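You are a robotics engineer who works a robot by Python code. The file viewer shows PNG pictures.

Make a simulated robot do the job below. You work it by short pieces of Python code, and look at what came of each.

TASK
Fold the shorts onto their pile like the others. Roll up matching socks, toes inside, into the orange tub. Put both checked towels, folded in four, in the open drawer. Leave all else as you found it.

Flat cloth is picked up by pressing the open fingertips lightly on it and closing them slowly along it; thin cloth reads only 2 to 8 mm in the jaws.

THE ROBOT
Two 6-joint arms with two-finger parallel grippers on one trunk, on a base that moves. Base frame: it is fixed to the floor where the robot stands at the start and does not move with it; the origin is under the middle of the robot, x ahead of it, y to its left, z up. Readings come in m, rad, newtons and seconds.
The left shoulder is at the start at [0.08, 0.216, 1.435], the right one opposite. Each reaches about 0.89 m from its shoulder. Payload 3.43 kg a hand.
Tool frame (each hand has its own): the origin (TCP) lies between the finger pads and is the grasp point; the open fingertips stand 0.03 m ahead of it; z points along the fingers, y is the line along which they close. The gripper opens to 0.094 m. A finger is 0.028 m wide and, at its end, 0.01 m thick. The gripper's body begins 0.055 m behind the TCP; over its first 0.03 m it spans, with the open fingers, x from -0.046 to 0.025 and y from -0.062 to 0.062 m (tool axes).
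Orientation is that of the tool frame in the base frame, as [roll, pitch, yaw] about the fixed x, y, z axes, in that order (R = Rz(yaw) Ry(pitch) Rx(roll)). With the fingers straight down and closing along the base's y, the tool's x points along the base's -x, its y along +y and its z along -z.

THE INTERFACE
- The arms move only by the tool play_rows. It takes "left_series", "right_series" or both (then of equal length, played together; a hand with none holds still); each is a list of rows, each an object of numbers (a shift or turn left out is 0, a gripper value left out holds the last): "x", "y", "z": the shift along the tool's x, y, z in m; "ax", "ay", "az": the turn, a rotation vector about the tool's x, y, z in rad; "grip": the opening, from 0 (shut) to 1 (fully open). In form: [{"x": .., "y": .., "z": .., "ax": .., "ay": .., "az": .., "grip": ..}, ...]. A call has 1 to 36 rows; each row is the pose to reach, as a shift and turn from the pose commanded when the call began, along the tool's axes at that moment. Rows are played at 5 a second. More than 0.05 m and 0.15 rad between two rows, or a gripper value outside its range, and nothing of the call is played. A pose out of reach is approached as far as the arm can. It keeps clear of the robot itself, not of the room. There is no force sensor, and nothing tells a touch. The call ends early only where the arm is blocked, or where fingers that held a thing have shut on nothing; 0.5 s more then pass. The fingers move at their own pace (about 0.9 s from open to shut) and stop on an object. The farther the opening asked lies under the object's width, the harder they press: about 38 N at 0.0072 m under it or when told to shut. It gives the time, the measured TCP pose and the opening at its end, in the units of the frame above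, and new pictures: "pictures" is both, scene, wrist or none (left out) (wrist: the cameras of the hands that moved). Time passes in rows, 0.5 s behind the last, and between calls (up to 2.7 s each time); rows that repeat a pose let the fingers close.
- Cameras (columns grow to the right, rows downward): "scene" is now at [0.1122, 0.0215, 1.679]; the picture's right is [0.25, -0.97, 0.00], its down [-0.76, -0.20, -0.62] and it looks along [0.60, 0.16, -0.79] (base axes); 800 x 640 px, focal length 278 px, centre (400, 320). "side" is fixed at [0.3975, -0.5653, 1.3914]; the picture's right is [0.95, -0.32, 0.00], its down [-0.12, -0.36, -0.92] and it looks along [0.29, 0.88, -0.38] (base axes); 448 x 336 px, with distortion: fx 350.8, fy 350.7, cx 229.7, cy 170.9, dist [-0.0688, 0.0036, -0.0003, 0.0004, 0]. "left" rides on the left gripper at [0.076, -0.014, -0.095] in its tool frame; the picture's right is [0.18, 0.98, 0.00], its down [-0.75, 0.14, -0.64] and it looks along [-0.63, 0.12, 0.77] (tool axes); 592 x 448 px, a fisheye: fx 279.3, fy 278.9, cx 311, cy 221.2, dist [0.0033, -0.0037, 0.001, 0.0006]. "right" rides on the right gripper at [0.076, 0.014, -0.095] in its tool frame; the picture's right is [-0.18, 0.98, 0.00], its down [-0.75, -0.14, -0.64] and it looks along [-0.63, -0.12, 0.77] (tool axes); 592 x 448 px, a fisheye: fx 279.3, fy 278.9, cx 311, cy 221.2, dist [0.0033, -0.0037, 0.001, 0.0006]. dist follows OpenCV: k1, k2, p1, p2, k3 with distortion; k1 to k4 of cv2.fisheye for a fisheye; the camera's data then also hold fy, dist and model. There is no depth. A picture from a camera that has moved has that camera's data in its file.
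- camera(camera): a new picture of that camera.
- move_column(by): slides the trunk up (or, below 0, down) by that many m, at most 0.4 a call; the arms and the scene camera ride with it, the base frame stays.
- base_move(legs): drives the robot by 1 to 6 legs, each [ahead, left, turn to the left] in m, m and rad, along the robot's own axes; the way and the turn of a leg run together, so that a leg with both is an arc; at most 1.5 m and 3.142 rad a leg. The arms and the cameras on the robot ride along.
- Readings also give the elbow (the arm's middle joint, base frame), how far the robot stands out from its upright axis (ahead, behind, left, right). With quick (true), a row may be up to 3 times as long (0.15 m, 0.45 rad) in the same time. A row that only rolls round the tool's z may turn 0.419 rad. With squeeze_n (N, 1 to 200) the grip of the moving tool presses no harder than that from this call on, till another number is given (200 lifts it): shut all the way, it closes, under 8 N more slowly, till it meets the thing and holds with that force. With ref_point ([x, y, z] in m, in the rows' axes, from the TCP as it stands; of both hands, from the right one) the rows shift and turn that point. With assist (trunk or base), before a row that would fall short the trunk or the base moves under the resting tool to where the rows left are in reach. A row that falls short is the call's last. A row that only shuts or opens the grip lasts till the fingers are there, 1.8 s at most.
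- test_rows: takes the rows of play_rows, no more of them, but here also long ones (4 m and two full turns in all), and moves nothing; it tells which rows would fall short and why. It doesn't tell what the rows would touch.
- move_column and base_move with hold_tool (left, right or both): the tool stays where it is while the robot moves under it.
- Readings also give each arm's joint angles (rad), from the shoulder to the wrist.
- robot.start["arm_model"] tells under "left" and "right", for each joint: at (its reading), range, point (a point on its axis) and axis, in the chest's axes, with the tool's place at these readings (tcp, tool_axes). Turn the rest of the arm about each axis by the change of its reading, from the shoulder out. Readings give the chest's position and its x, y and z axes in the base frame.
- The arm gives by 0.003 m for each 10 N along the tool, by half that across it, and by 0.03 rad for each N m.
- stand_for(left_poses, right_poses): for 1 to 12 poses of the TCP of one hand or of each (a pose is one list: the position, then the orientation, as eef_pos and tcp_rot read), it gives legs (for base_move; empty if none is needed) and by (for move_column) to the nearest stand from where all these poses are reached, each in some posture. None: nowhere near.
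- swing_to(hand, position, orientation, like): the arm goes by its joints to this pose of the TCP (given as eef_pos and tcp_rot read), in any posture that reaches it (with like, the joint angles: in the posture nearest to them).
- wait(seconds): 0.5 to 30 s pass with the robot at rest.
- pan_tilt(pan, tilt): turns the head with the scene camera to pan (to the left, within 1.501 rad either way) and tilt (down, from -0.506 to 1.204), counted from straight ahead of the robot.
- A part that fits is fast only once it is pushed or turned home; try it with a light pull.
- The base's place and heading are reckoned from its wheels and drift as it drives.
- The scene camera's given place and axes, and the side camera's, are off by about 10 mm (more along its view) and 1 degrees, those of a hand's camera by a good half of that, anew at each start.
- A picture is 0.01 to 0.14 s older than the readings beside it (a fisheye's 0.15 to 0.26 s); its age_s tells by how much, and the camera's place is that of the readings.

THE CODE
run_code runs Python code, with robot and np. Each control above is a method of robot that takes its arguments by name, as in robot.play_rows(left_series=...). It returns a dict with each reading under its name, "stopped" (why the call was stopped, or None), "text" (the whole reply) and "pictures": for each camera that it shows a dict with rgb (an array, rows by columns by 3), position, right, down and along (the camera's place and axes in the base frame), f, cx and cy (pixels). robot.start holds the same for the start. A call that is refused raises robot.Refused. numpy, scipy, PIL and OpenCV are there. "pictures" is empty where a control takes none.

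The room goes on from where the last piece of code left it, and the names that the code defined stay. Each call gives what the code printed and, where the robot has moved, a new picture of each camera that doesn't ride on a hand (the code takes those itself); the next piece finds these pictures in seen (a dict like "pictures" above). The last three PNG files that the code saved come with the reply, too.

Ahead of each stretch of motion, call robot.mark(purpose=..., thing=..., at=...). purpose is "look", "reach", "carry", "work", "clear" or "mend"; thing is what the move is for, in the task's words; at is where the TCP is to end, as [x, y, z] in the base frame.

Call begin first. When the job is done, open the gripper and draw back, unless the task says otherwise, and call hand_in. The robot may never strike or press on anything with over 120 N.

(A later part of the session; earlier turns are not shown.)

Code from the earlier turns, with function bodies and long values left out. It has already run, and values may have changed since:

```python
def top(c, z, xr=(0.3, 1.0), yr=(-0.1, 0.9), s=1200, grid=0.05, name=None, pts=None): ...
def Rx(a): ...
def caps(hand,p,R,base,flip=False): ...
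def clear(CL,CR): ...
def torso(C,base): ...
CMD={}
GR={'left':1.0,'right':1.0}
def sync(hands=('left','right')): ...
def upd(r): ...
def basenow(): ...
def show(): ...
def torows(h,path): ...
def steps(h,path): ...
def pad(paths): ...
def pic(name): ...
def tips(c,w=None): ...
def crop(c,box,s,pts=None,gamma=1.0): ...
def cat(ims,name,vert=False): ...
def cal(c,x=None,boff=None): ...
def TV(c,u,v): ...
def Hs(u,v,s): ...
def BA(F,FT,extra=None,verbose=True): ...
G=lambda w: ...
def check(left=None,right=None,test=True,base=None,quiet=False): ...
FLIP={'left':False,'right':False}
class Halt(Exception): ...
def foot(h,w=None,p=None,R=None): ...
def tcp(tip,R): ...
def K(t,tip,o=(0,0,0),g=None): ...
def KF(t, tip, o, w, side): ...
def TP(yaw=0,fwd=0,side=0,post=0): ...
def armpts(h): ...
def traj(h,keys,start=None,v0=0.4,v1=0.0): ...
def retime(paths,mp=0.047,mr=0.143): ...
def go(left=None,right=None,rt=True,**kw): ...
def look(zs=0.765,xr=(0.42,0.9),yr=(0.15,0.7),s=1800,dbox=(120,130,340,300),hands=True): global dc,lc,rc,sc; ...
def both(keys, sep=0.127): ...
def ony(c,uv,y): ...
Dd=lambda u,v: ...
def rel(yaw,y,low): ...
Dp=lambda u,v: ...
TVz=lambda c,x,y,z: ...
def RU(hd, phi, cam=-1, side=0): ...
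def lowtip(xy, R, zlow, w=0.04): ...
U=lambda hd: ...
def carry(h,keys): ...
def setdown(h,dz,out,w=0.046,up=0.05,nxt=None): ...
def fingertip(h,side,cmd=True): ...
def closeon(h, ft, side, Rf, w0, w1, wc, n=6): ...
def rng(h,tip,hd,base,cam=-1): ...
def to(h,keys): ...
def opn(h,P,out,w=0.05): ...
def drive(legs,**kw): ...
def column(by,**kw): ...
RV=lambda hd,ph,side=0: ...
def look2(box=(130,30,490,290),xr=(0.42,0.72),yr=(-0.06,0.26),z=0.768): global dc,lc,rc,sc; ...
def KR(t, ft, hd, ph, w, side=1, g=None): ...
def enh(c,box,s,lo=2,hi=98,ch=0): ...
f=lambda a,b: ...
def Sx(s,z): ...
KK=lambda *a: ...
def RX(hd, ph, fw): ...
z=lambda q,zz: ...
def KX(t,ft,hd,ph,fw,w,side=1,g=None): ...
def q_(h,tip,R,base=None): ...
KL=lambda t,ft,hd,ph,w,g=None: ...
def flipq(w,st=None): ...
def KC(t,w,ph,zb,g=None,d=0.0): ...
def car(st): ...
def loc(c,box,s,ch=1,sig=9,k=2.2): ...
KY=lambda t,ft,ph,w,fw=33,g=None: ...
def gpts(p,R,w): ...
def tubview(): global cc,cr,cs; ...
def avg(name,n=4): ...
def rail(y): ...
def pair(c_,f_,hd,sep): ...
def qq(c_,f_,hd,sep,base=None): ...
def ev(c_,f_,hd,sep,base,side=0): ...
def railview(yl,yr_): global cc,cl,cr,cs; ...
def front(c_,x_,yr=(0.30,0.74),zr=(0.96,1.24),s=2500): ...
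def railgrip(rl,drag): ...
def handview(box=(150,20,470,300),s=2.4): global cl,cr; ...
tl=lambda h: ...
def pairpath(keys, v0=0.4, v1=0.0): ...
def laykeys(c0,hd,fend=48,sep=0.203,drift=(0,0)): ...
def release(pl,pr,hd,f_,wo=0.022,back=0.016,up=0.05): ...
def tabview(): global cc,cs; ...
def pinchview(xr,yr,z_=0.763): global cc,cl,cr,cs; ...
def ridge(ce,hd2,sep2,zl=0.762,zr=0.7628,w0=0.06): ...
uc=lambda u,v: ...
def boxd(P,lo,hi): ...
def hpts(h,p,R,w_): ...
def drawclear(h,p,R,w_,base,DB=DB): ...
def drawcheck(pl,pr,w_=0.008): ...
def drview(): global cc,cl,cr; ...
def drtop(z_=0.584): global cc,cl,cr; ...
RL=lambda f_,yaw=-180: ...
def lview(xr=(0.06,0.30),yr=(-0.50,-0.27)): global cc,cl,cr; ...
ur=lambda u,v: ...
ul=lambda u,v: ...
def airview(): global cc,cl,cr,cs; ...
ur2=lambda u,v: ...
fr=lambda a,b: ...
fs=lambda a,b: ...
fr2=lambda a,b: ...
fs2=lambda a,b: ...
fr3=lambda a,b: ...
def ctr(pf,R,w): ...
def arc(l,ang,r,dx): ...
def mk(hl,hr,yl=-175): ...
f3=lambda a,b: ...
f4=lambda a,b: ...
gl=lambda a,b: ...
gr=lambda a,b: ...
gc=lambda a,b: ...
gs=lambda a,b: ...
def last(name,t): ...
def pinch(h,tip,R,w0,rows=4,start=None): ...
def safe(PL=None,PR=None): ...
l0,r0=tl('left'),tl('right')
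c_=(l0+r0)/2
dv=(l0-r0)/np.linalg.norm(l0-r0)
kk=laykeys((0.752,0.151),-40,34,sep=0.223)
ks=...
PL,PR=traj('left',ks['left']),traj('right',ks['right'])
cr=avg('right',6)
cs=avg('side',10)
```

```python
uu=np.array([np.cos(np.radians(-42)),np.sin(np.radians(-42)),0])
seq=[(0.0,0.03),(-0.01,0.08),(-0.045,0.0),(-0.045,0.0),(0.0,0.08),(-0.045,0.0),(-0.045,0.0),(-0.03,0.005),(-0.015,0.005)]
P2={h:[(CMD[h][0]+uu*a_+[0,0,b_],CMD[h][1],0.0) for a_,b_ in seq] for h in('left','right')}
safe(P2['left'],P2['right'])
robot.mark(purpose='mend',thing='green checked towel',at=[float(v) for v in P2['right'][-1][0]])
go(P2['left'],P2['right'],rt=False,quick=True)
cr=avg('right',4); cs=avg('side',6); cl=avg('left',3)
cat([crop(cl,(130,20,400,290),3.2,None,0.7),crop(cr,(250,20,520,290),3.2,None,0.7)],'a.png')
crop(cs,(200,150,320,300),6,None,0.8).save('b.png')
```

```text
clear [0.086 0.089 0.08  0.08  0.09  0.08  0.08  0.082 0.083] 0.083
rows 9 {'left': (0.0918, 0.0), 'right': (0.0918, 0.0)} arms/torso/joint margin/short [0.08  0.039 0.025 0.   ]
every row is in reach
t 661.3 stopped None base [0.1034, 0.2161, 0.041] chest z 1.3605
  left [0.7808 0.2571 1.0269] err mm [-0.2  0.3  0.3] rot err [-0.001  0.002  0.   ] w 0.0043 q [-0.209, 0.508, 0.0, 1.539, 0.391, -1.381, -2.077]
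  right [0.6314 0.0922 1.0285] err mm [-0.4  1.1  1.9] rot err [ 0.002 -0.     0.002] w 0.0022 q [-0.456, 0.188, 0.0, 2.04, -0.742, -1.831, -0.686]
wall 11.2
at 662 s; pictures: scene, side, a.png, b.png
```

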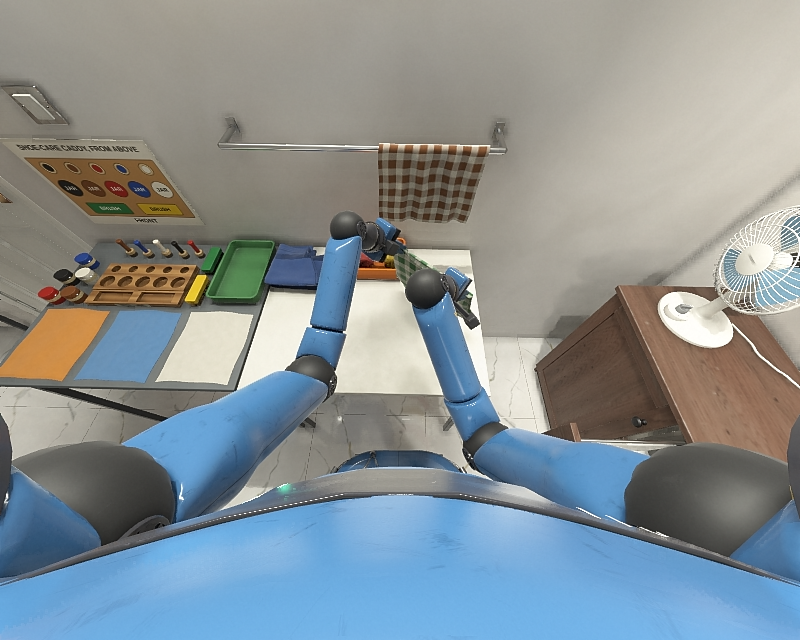

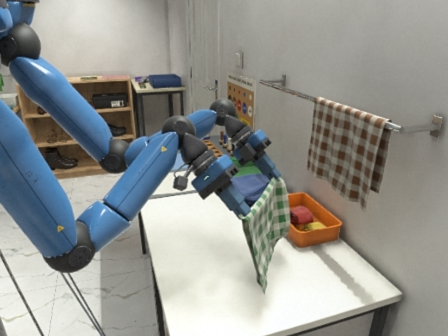

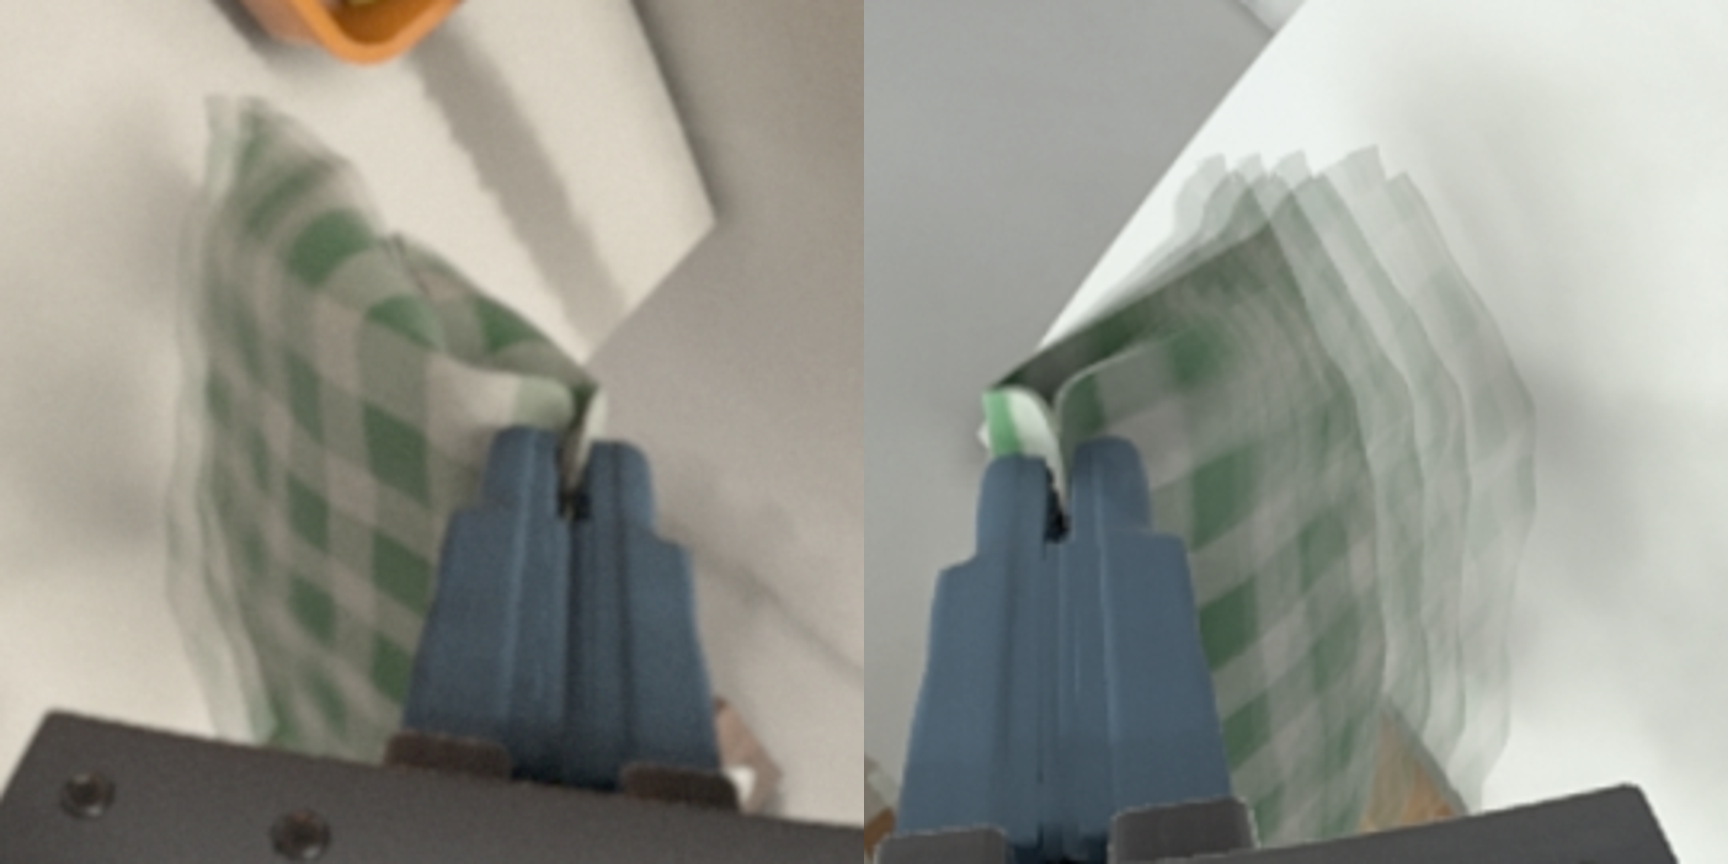

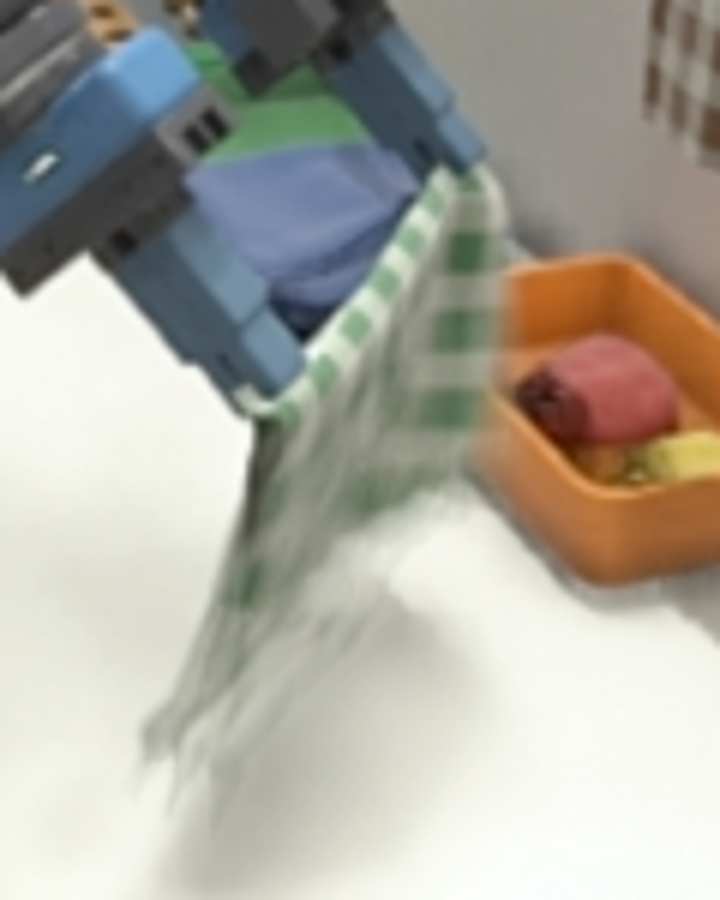

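```python
cr=pic('right'); cl=pic('left'); cs=pic('side')
cat([crop(cl,(130,20,400,290),3.2,None,0.7),crop(cr,(250,20,520,290),3.2,None,0.7)],'a.png')
crop(cs,(200,150,320,300),6,None,0.8).save('b.png')
cr2_=[pic('right') for i in range(3)]
print([float(np.abs(np.asarray(c['rgb']).astype(float)-np.asarray(cr['rgb'])).mean().round(2)) for c in cr2_])
```

```text
[17.59, 3.59, 3.84]
at 666 s; pictures: a.png, b.png
```

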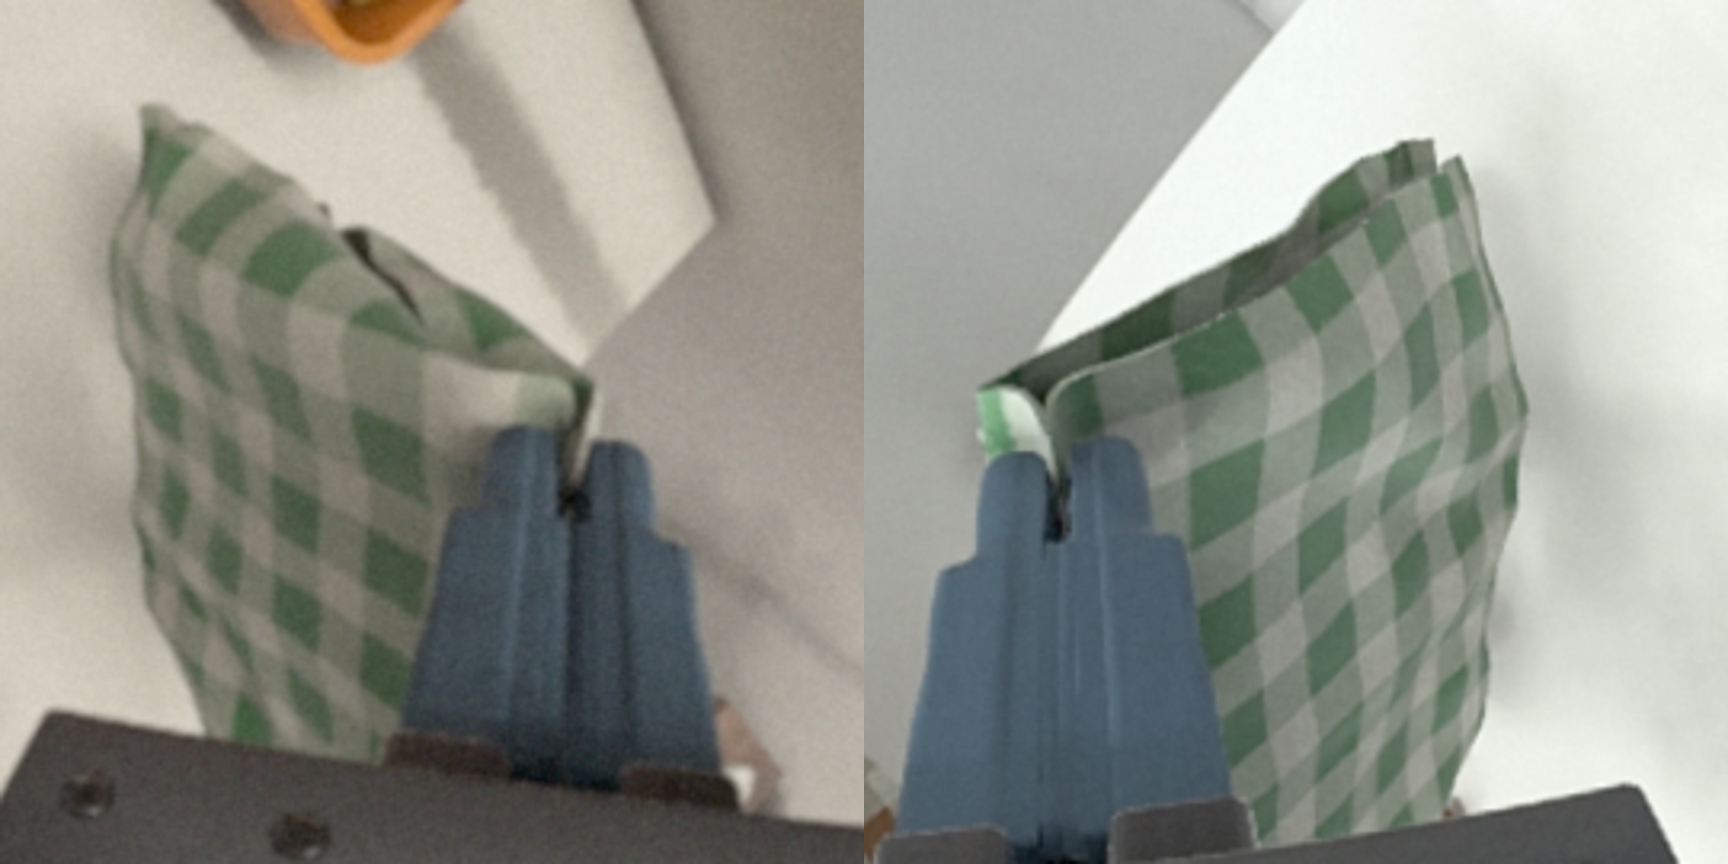

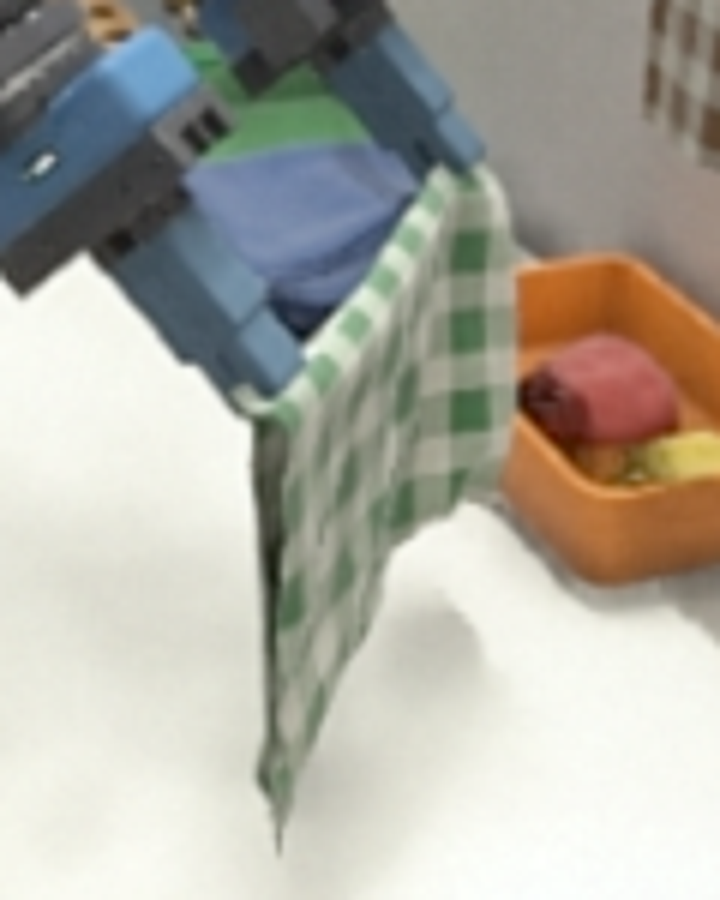

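```python
cl=avg('left',3); cs=avg('side',4); cc=avg('scene',3)
crop(cl,(160,40,330,200),6,None,0.7).save('a.png')
crop(cs,(255,170,300,260),11,None,0.8).save('b.png')
crop(cc,(385,245,430,305),14,None,0.7).save('c.png')
```

```text
at 666 s; pictures: a.png, b.png, c.png
```

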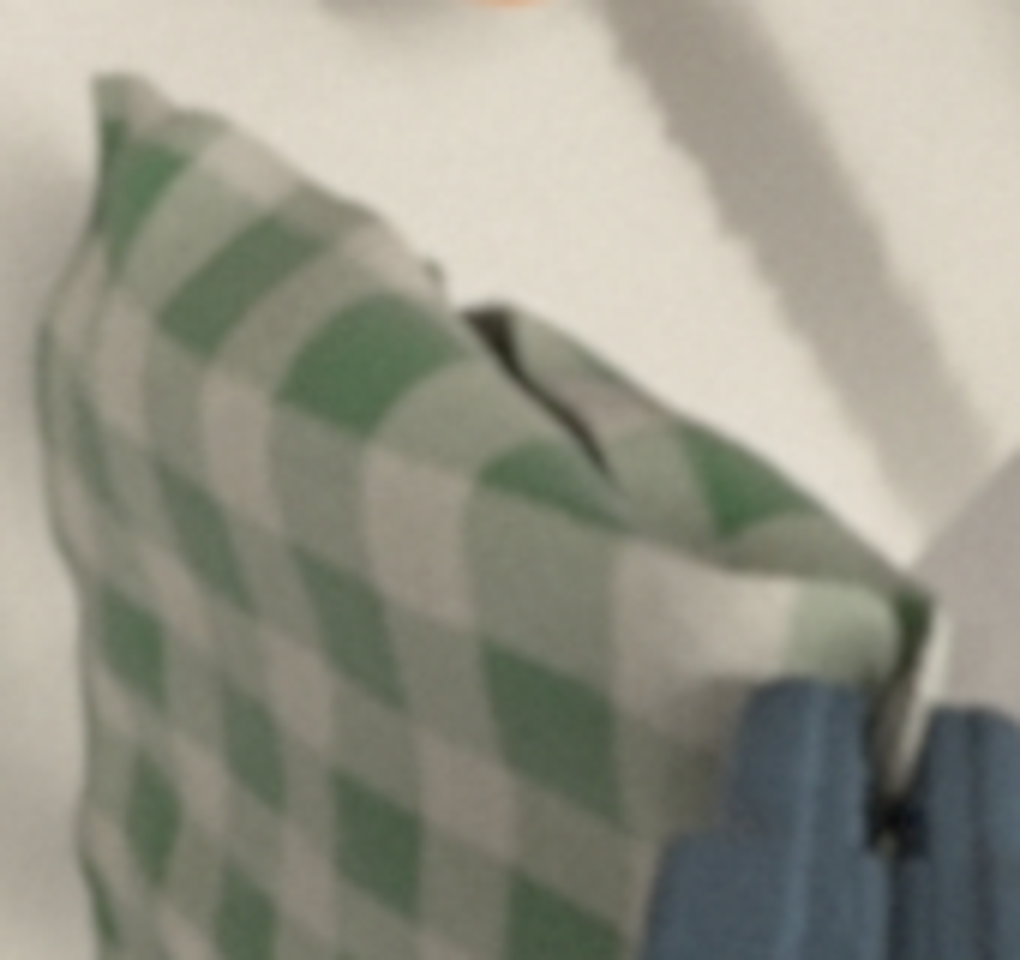

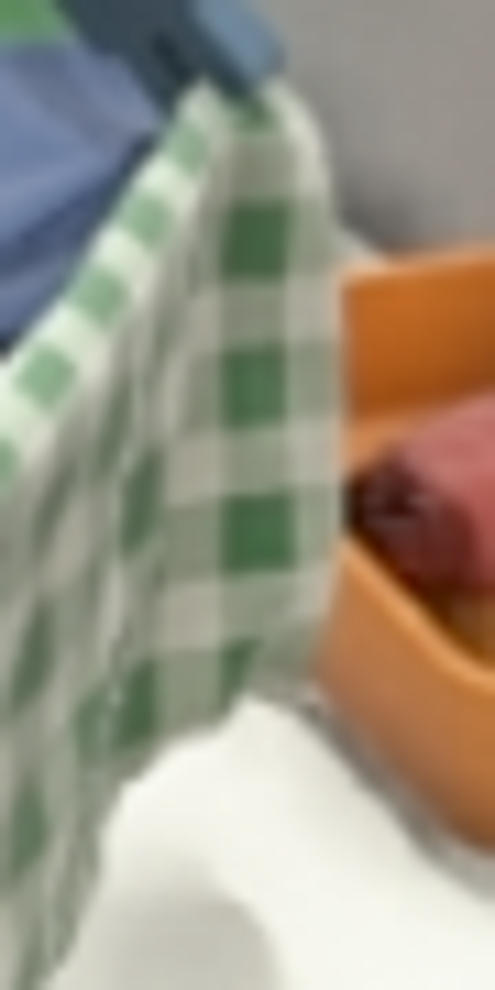

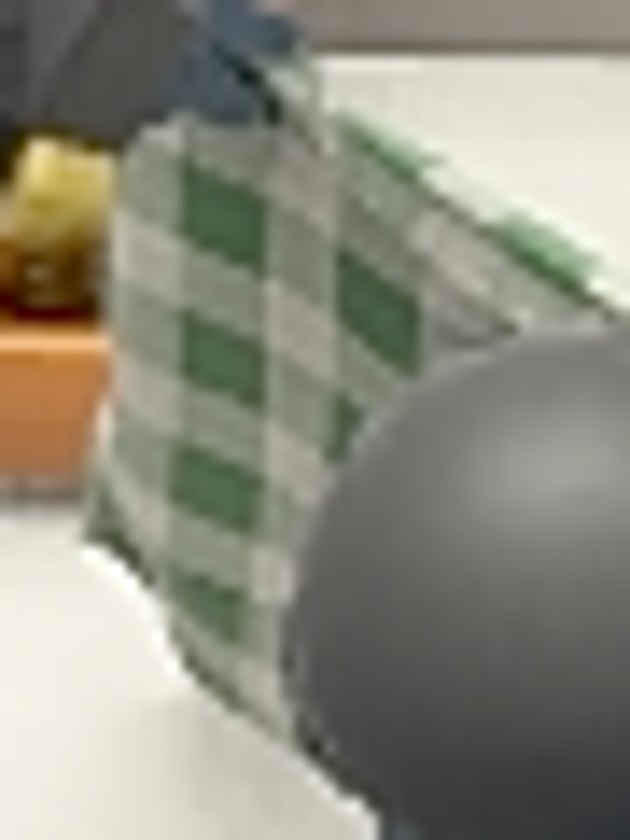

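```python
seq=[(0.005,0.03),(0.0,0.085),(-0.055,-0.005),(-0.055,-0.005),(0.005,0.085),(-0.055,-0.005),(-0.055,-0.005),(-0.035,0.0),(-0.015,0.0),(0.0,0.0)]
P2={h:[(CMD[h][0]+uu*a_*k+[0,0,b_*k],CMD[h][1],0.0) for a_,b_ in seq] for h,k in(('left',1.2),('right',0.8))}
print(max(np.linalg.norm(a[0]+0.03*a[1][:,2]-b[0]-0.03*b[1][:,2]) for a,b in zip(P2['left'],P2['right'])))
safe(P2['left'],P2['right'])
robot.mark(purpose='mend',thing='green checked towel',at=[float(v) for v in P2['left'][-1][0]])
go(P2['left'],P2['right'],rt=False,quick=True)
```

```text
0.22558590381493251
clear [0.082 0.083 0.088 0.088 0.082 0.088 0.088 0.087 0.084 0.083] 0.083
rows 10 {'left': (0.1298, 0.0), 'right': (0.0865, 0.0)} arms/torso/joint margin/short [0.082 0.035 0.034 0.   ]
every row is in reach
t 668.4 stopped None base [0.1031, 0.2163, 0.041] chest z 1.3605
  left [0.7815 0.2567 1.0264] err mm [ 0.5 -0.1 -0.2] rot err [-0.001  0.002  0.   ] w 0.0043 q [-0.209, 0.508, 0.0, 1.539, 0.391, -1.381, -2.077]
  right [0.6315 0.0916 1.0272] err mm [-0.3  0.5  0.6] rot err [0.004 0.001 0.004] w 0.0022 q [-0.457, 0.187, 0.0, 2.04, -0.742, -1.829, -0.686]
wall 10.3
at 668 s; pictures: scene, side
```

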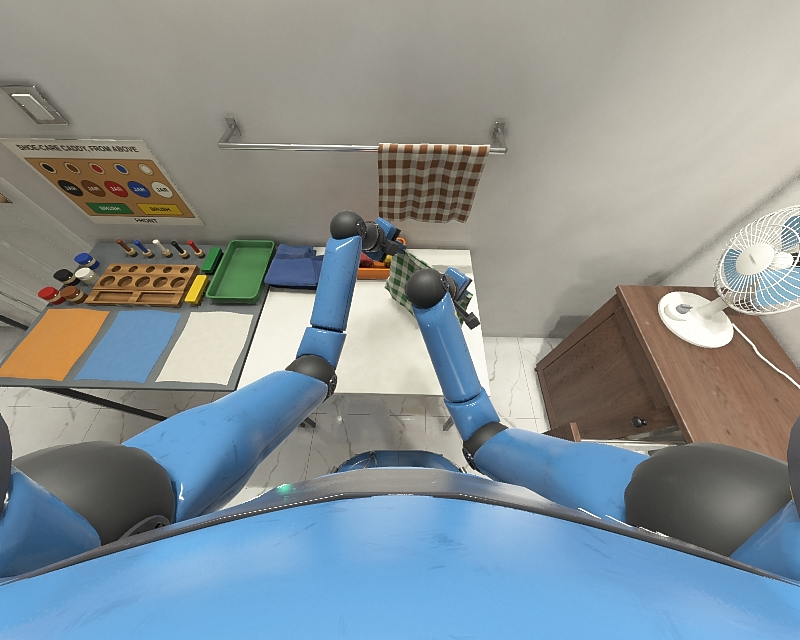

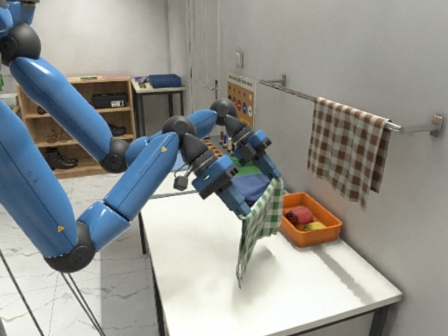

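```python
cl=pic('left'); cs=pic('side'); cr=pic('right')
cat([crop(cl,(130,20,400,290),3.2,None,0.7),crop(cr,(250,20,520,290),3.2,None,0.7)],'a.png')
crop(cs,(230,160,310,300),7,None,0.8).save('b.png')
```

```text
at 670 s; pictures: a.png, b.png
```

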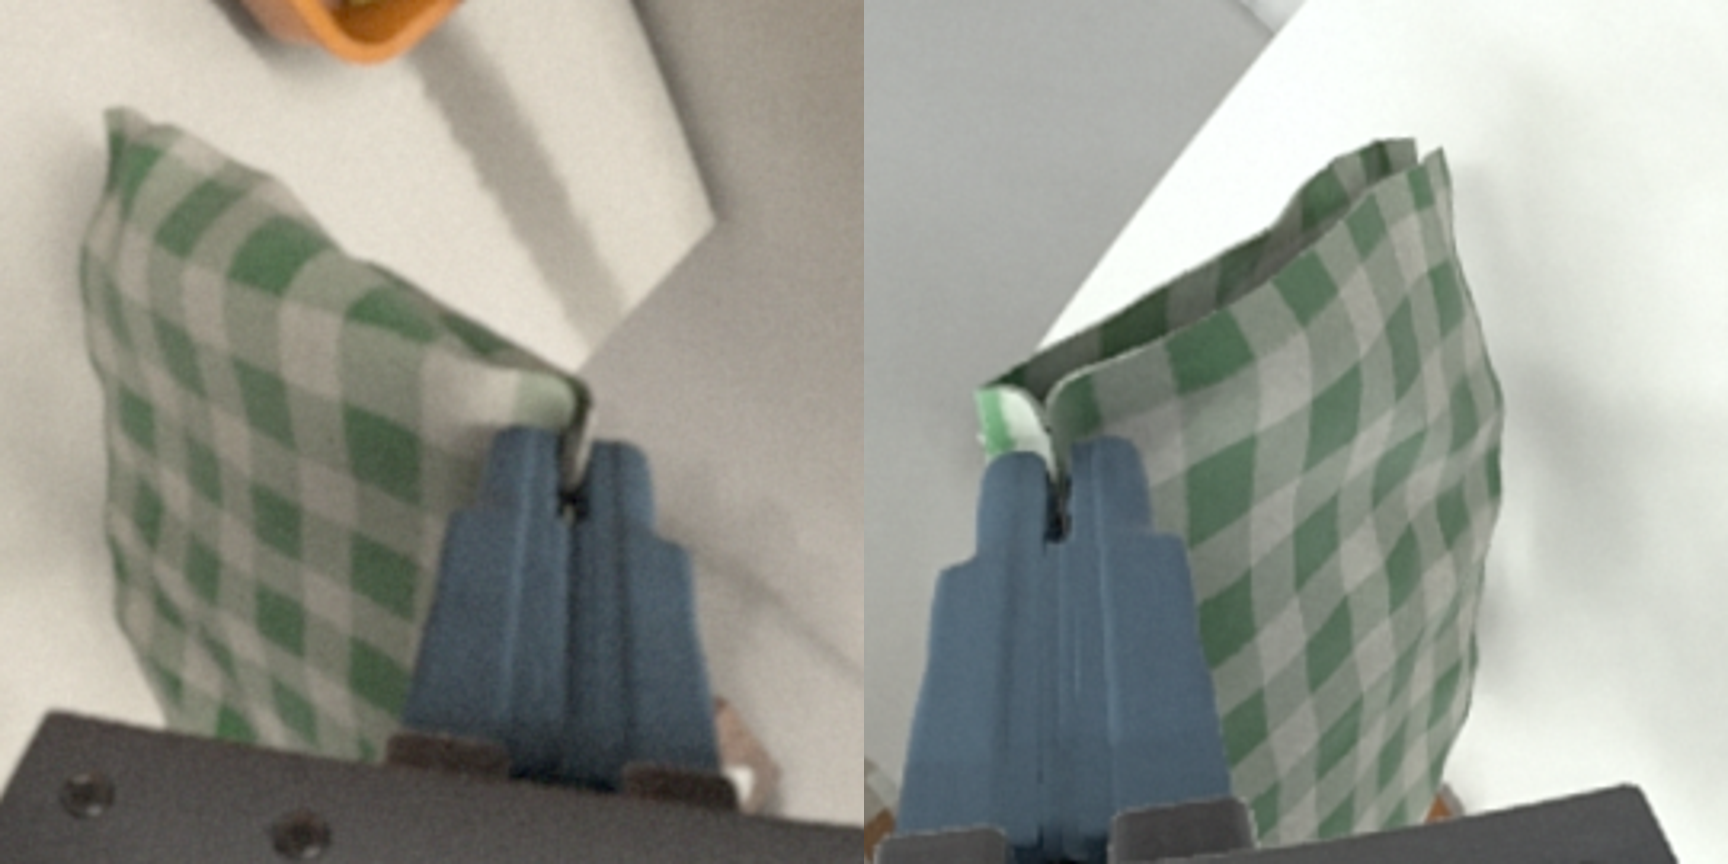

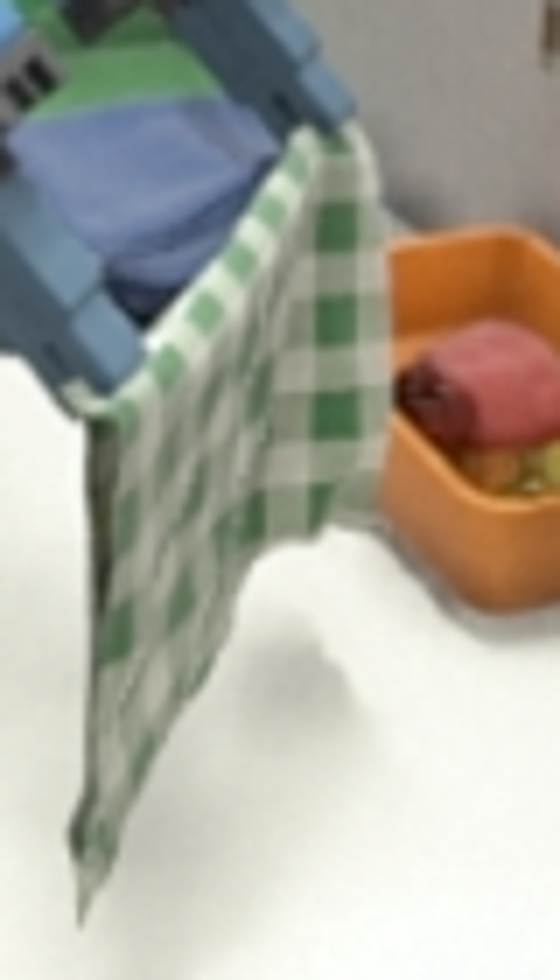

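```python
kk=[(t+1,c_,f_,hd,sep,g) for t,c_,f_,hd,sep,g in laykeys((0.755,0.13),-40,34,sep=0.222)]
PL,PR=pairpath(kk); safe(PL,PR)
robot.mark(purpose='work',thing='green checked towel',at=[float(v) for v in PL[-1][0]])
go(PL,PR)
cr=avg('right',2); cs=avg('side',4); cl=avg('left',2); cc=avg('scene',4)
top(cal(cc),0.763,(0.46,0.90),(-0.02,0.44),s=2200,name='a.png')
crop(cs,(170,210,330,330),6,None,0.8).save('b.png')
cat([crop(cl,(0,0,592,448),1.5,None,0.7),crop(cr,(0,0,592,448),1.5,None,0.7)],'c.png')
```

```text
clear [0.084 0.086 0.088 0.088 0.087 0.085 0.082 0.08  0.077 0.074 0.071 0.069
 0.068 0.068 0.067 0.064 0.062 0.059 0.058] 0.058
rows 19 {'left': (0.026, 0.072), 'right': (0.026, 0.072)} arms/torso/joint margin/short [0.058 0.011 0.224 0.   ]
every row is in reach
t 674.0 stopped None base [0.1033, 0.2162, 0.041] chest z 1.3605
  left [0.6418 0.3698 0.7965] err mm [-0.1  0.   0.1] rot err [0.001 0.001 0.001] w 0.0043 q [-0.024, 0.068, 0.0, 1.51, 0.414, -1.143, -2.377]
  right [0.4984 0.2004 0.7969] err mm [-0.8  0.7  0.5] rot err [ 0.002 -0.005 -0.   ] w 0.0022 q [-0.85, -0.03, 0.0, 1.62, -0.597, -1.595, 0.009]
wall 16.5
at 674 s; pictures: scene, side, a.png, b.png, c.png
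```

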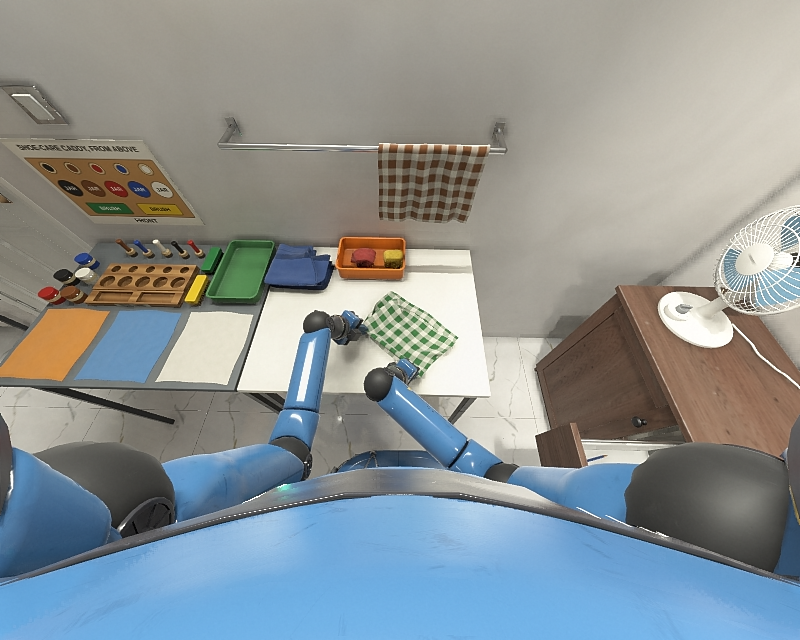

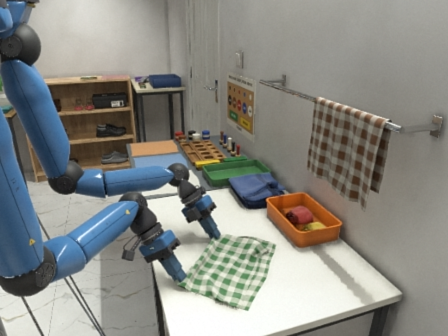

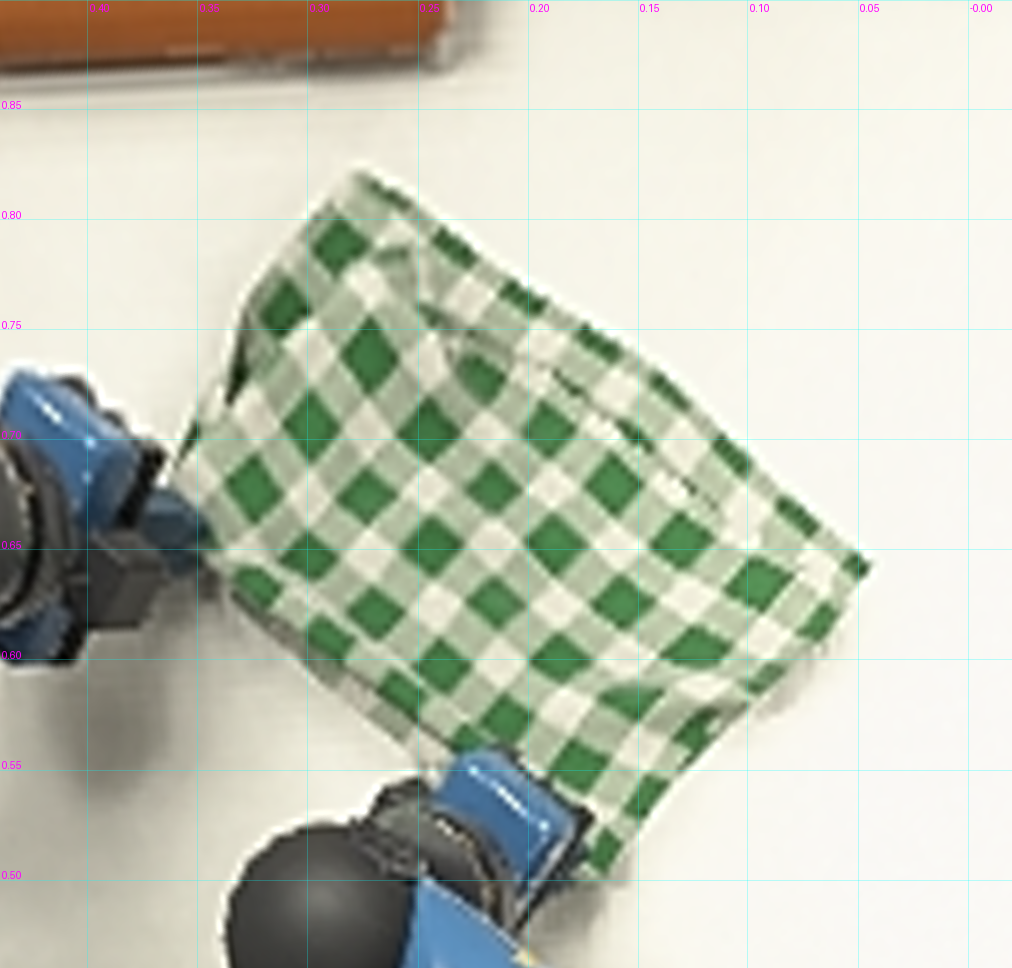

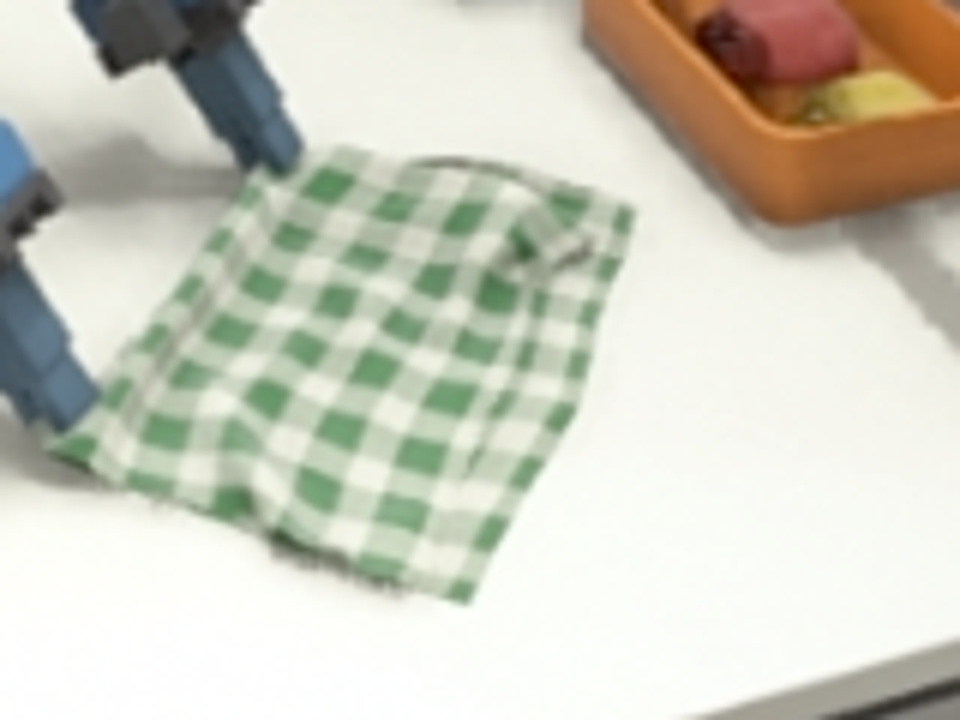

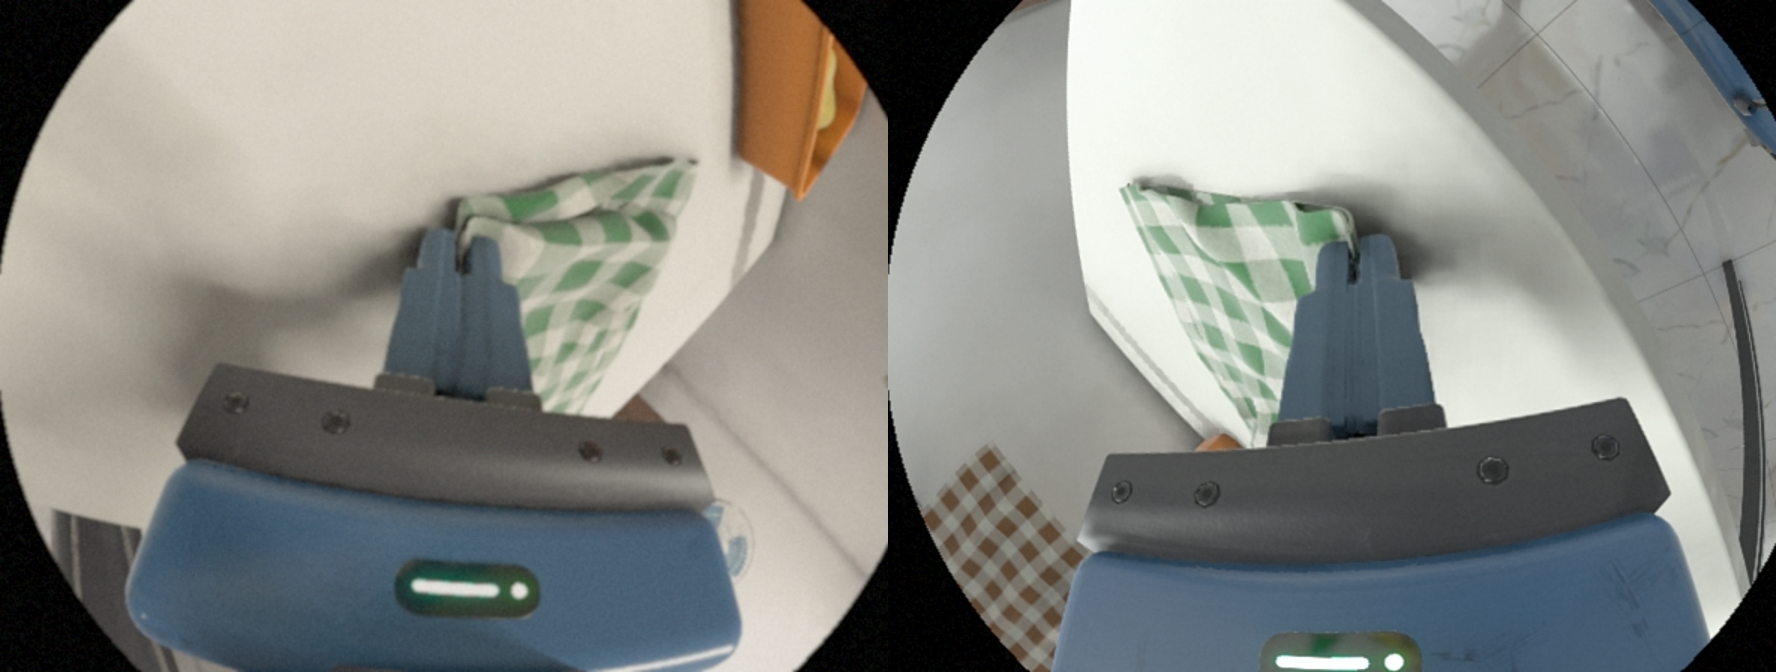

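```python
cur=lambda h:[(CMD[h][0],CMD[h][1],GR[h])]
PL,_=release(cur('left'),cur('right'),-40,34,up=0.035)
PL+=traj('left',[K(11,(0.762,0.272,0.815),TP(-150,16,0,0),G(0.034))],start=PL[-1],v0=0.6)
safe(PL)
robot.mark(purpose='mend',thing='green checked towel',at=[float(v) for v in PL[-1][0]])
go(PL)
cl=avg('left',4); cs=avg('side',6); cc=avg('scene',4)
crop(cl,(130,0,520,300),2.8,None,0.7).save('a.png')
top(cal(cl),0.764,(0.68,0.85),(0.15,0.38),s=4500,grid=0.02,name='b.png',pts=foot('left'))
crop(cs,(215,222,290,272),13,None,0.8).save('c.png')
```

```text
clear [0.058 0.056 0.055 0.058 0.061 0.063 0.063 0.064 0.065 0.059 0.05  0.042
 0.034 0.025 0.021 0.018 0.018 0.021 0.025 0.026] 0.026
rows 20 {'left': (0.0195, 0.072)} arms/torso/joint margin/short [0.018 0.054 0.621 0.   ]
every row is in reach
t 678.5 stopped None base [0.1033, 0.2162, 0.041] chest z 1.3605
  left [0.7541 0.2718 0.8439] err mm [ 0.4 -0.2  0.1] rot err [ 0.002  0.001 -0.001] w 0.0343 q [-0.349, 0.583, 0.0, 0.986, -0.087, -1.306, -2.304]
  right [0.4984 0.1998 0.7968] err mm [-0.8  0.1  0.4] rot err [ 0.001 -0.004 -0.002] w 0.0022 q [-0.85, -0.03, 0.0, 1.62, -0.597, -1.597, 0.009]
wall 12.3
at 678 s; pictures: scene, side, a.png, b.png, c.png
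```

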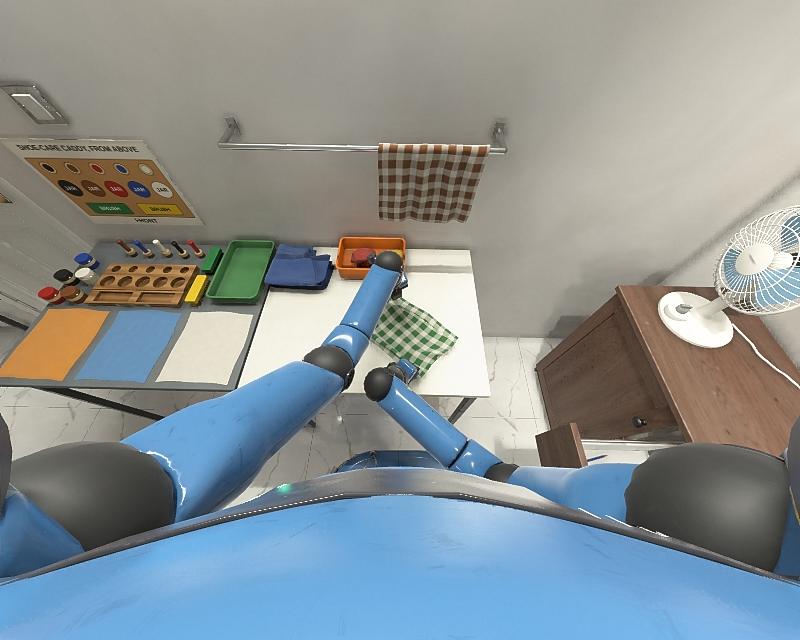

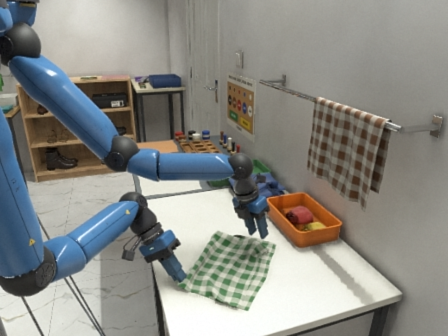

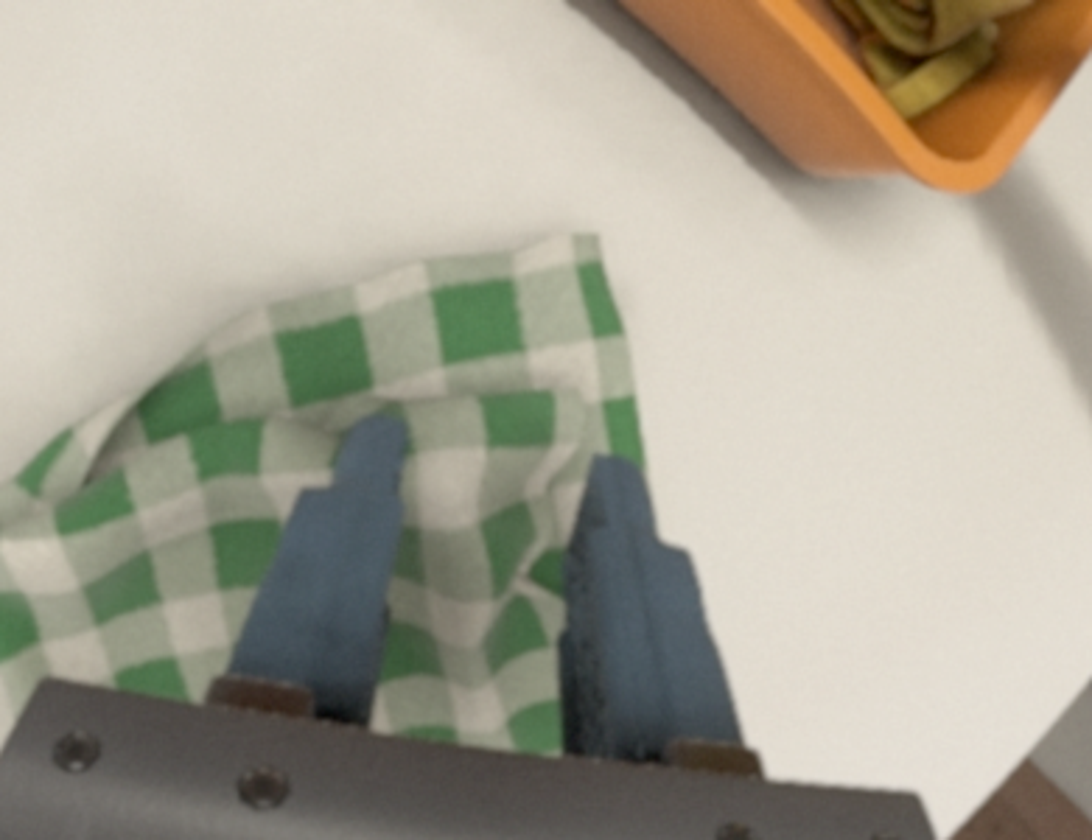

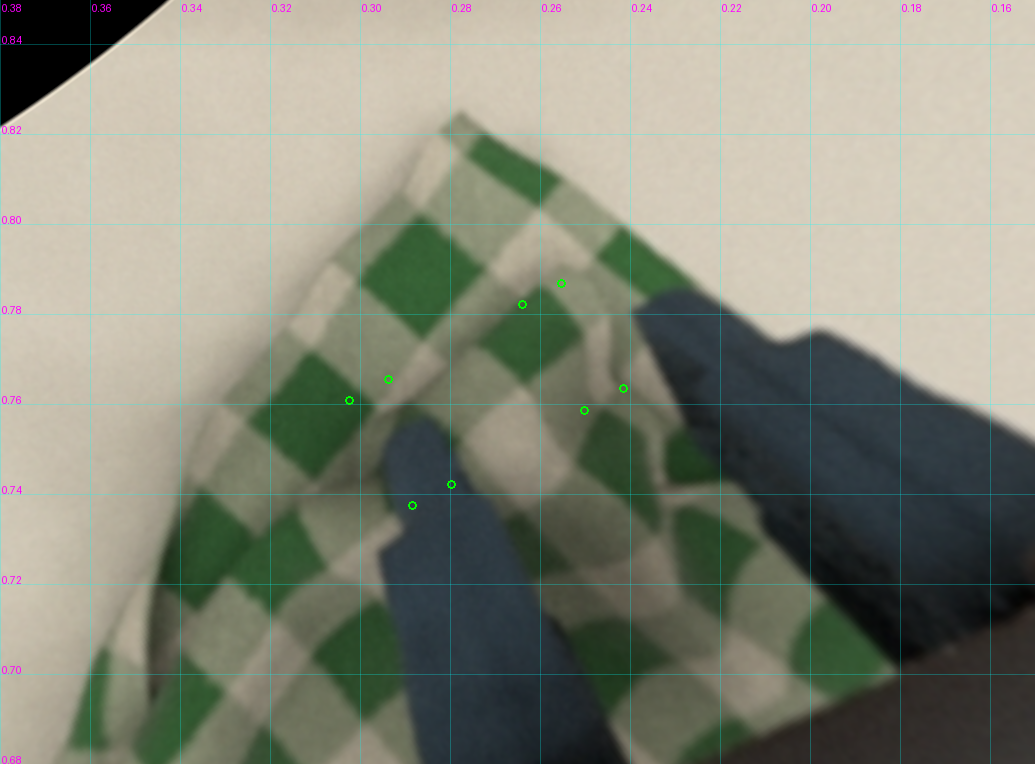

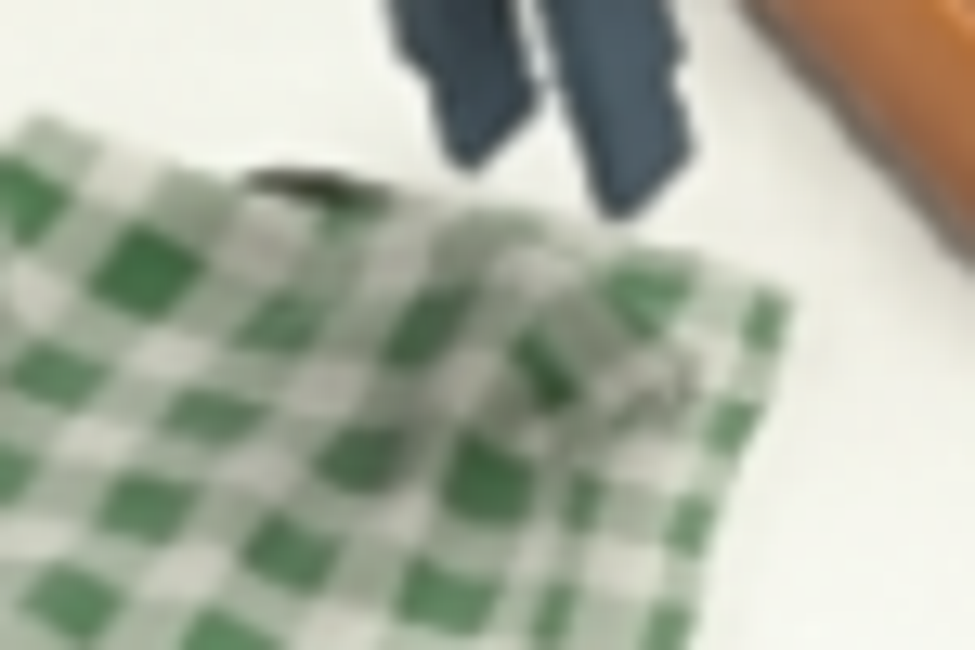

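```python
cl=avg('left',8); cs=avg('side',10)
crop(cl,(60,70,360,300),3.8,None,0.8).save('a.png')
crop(cs,(205,225,280,262),14,None,0.9).save('b.png')
```

```text
at 678 s; pictures: a.png, b.png
```

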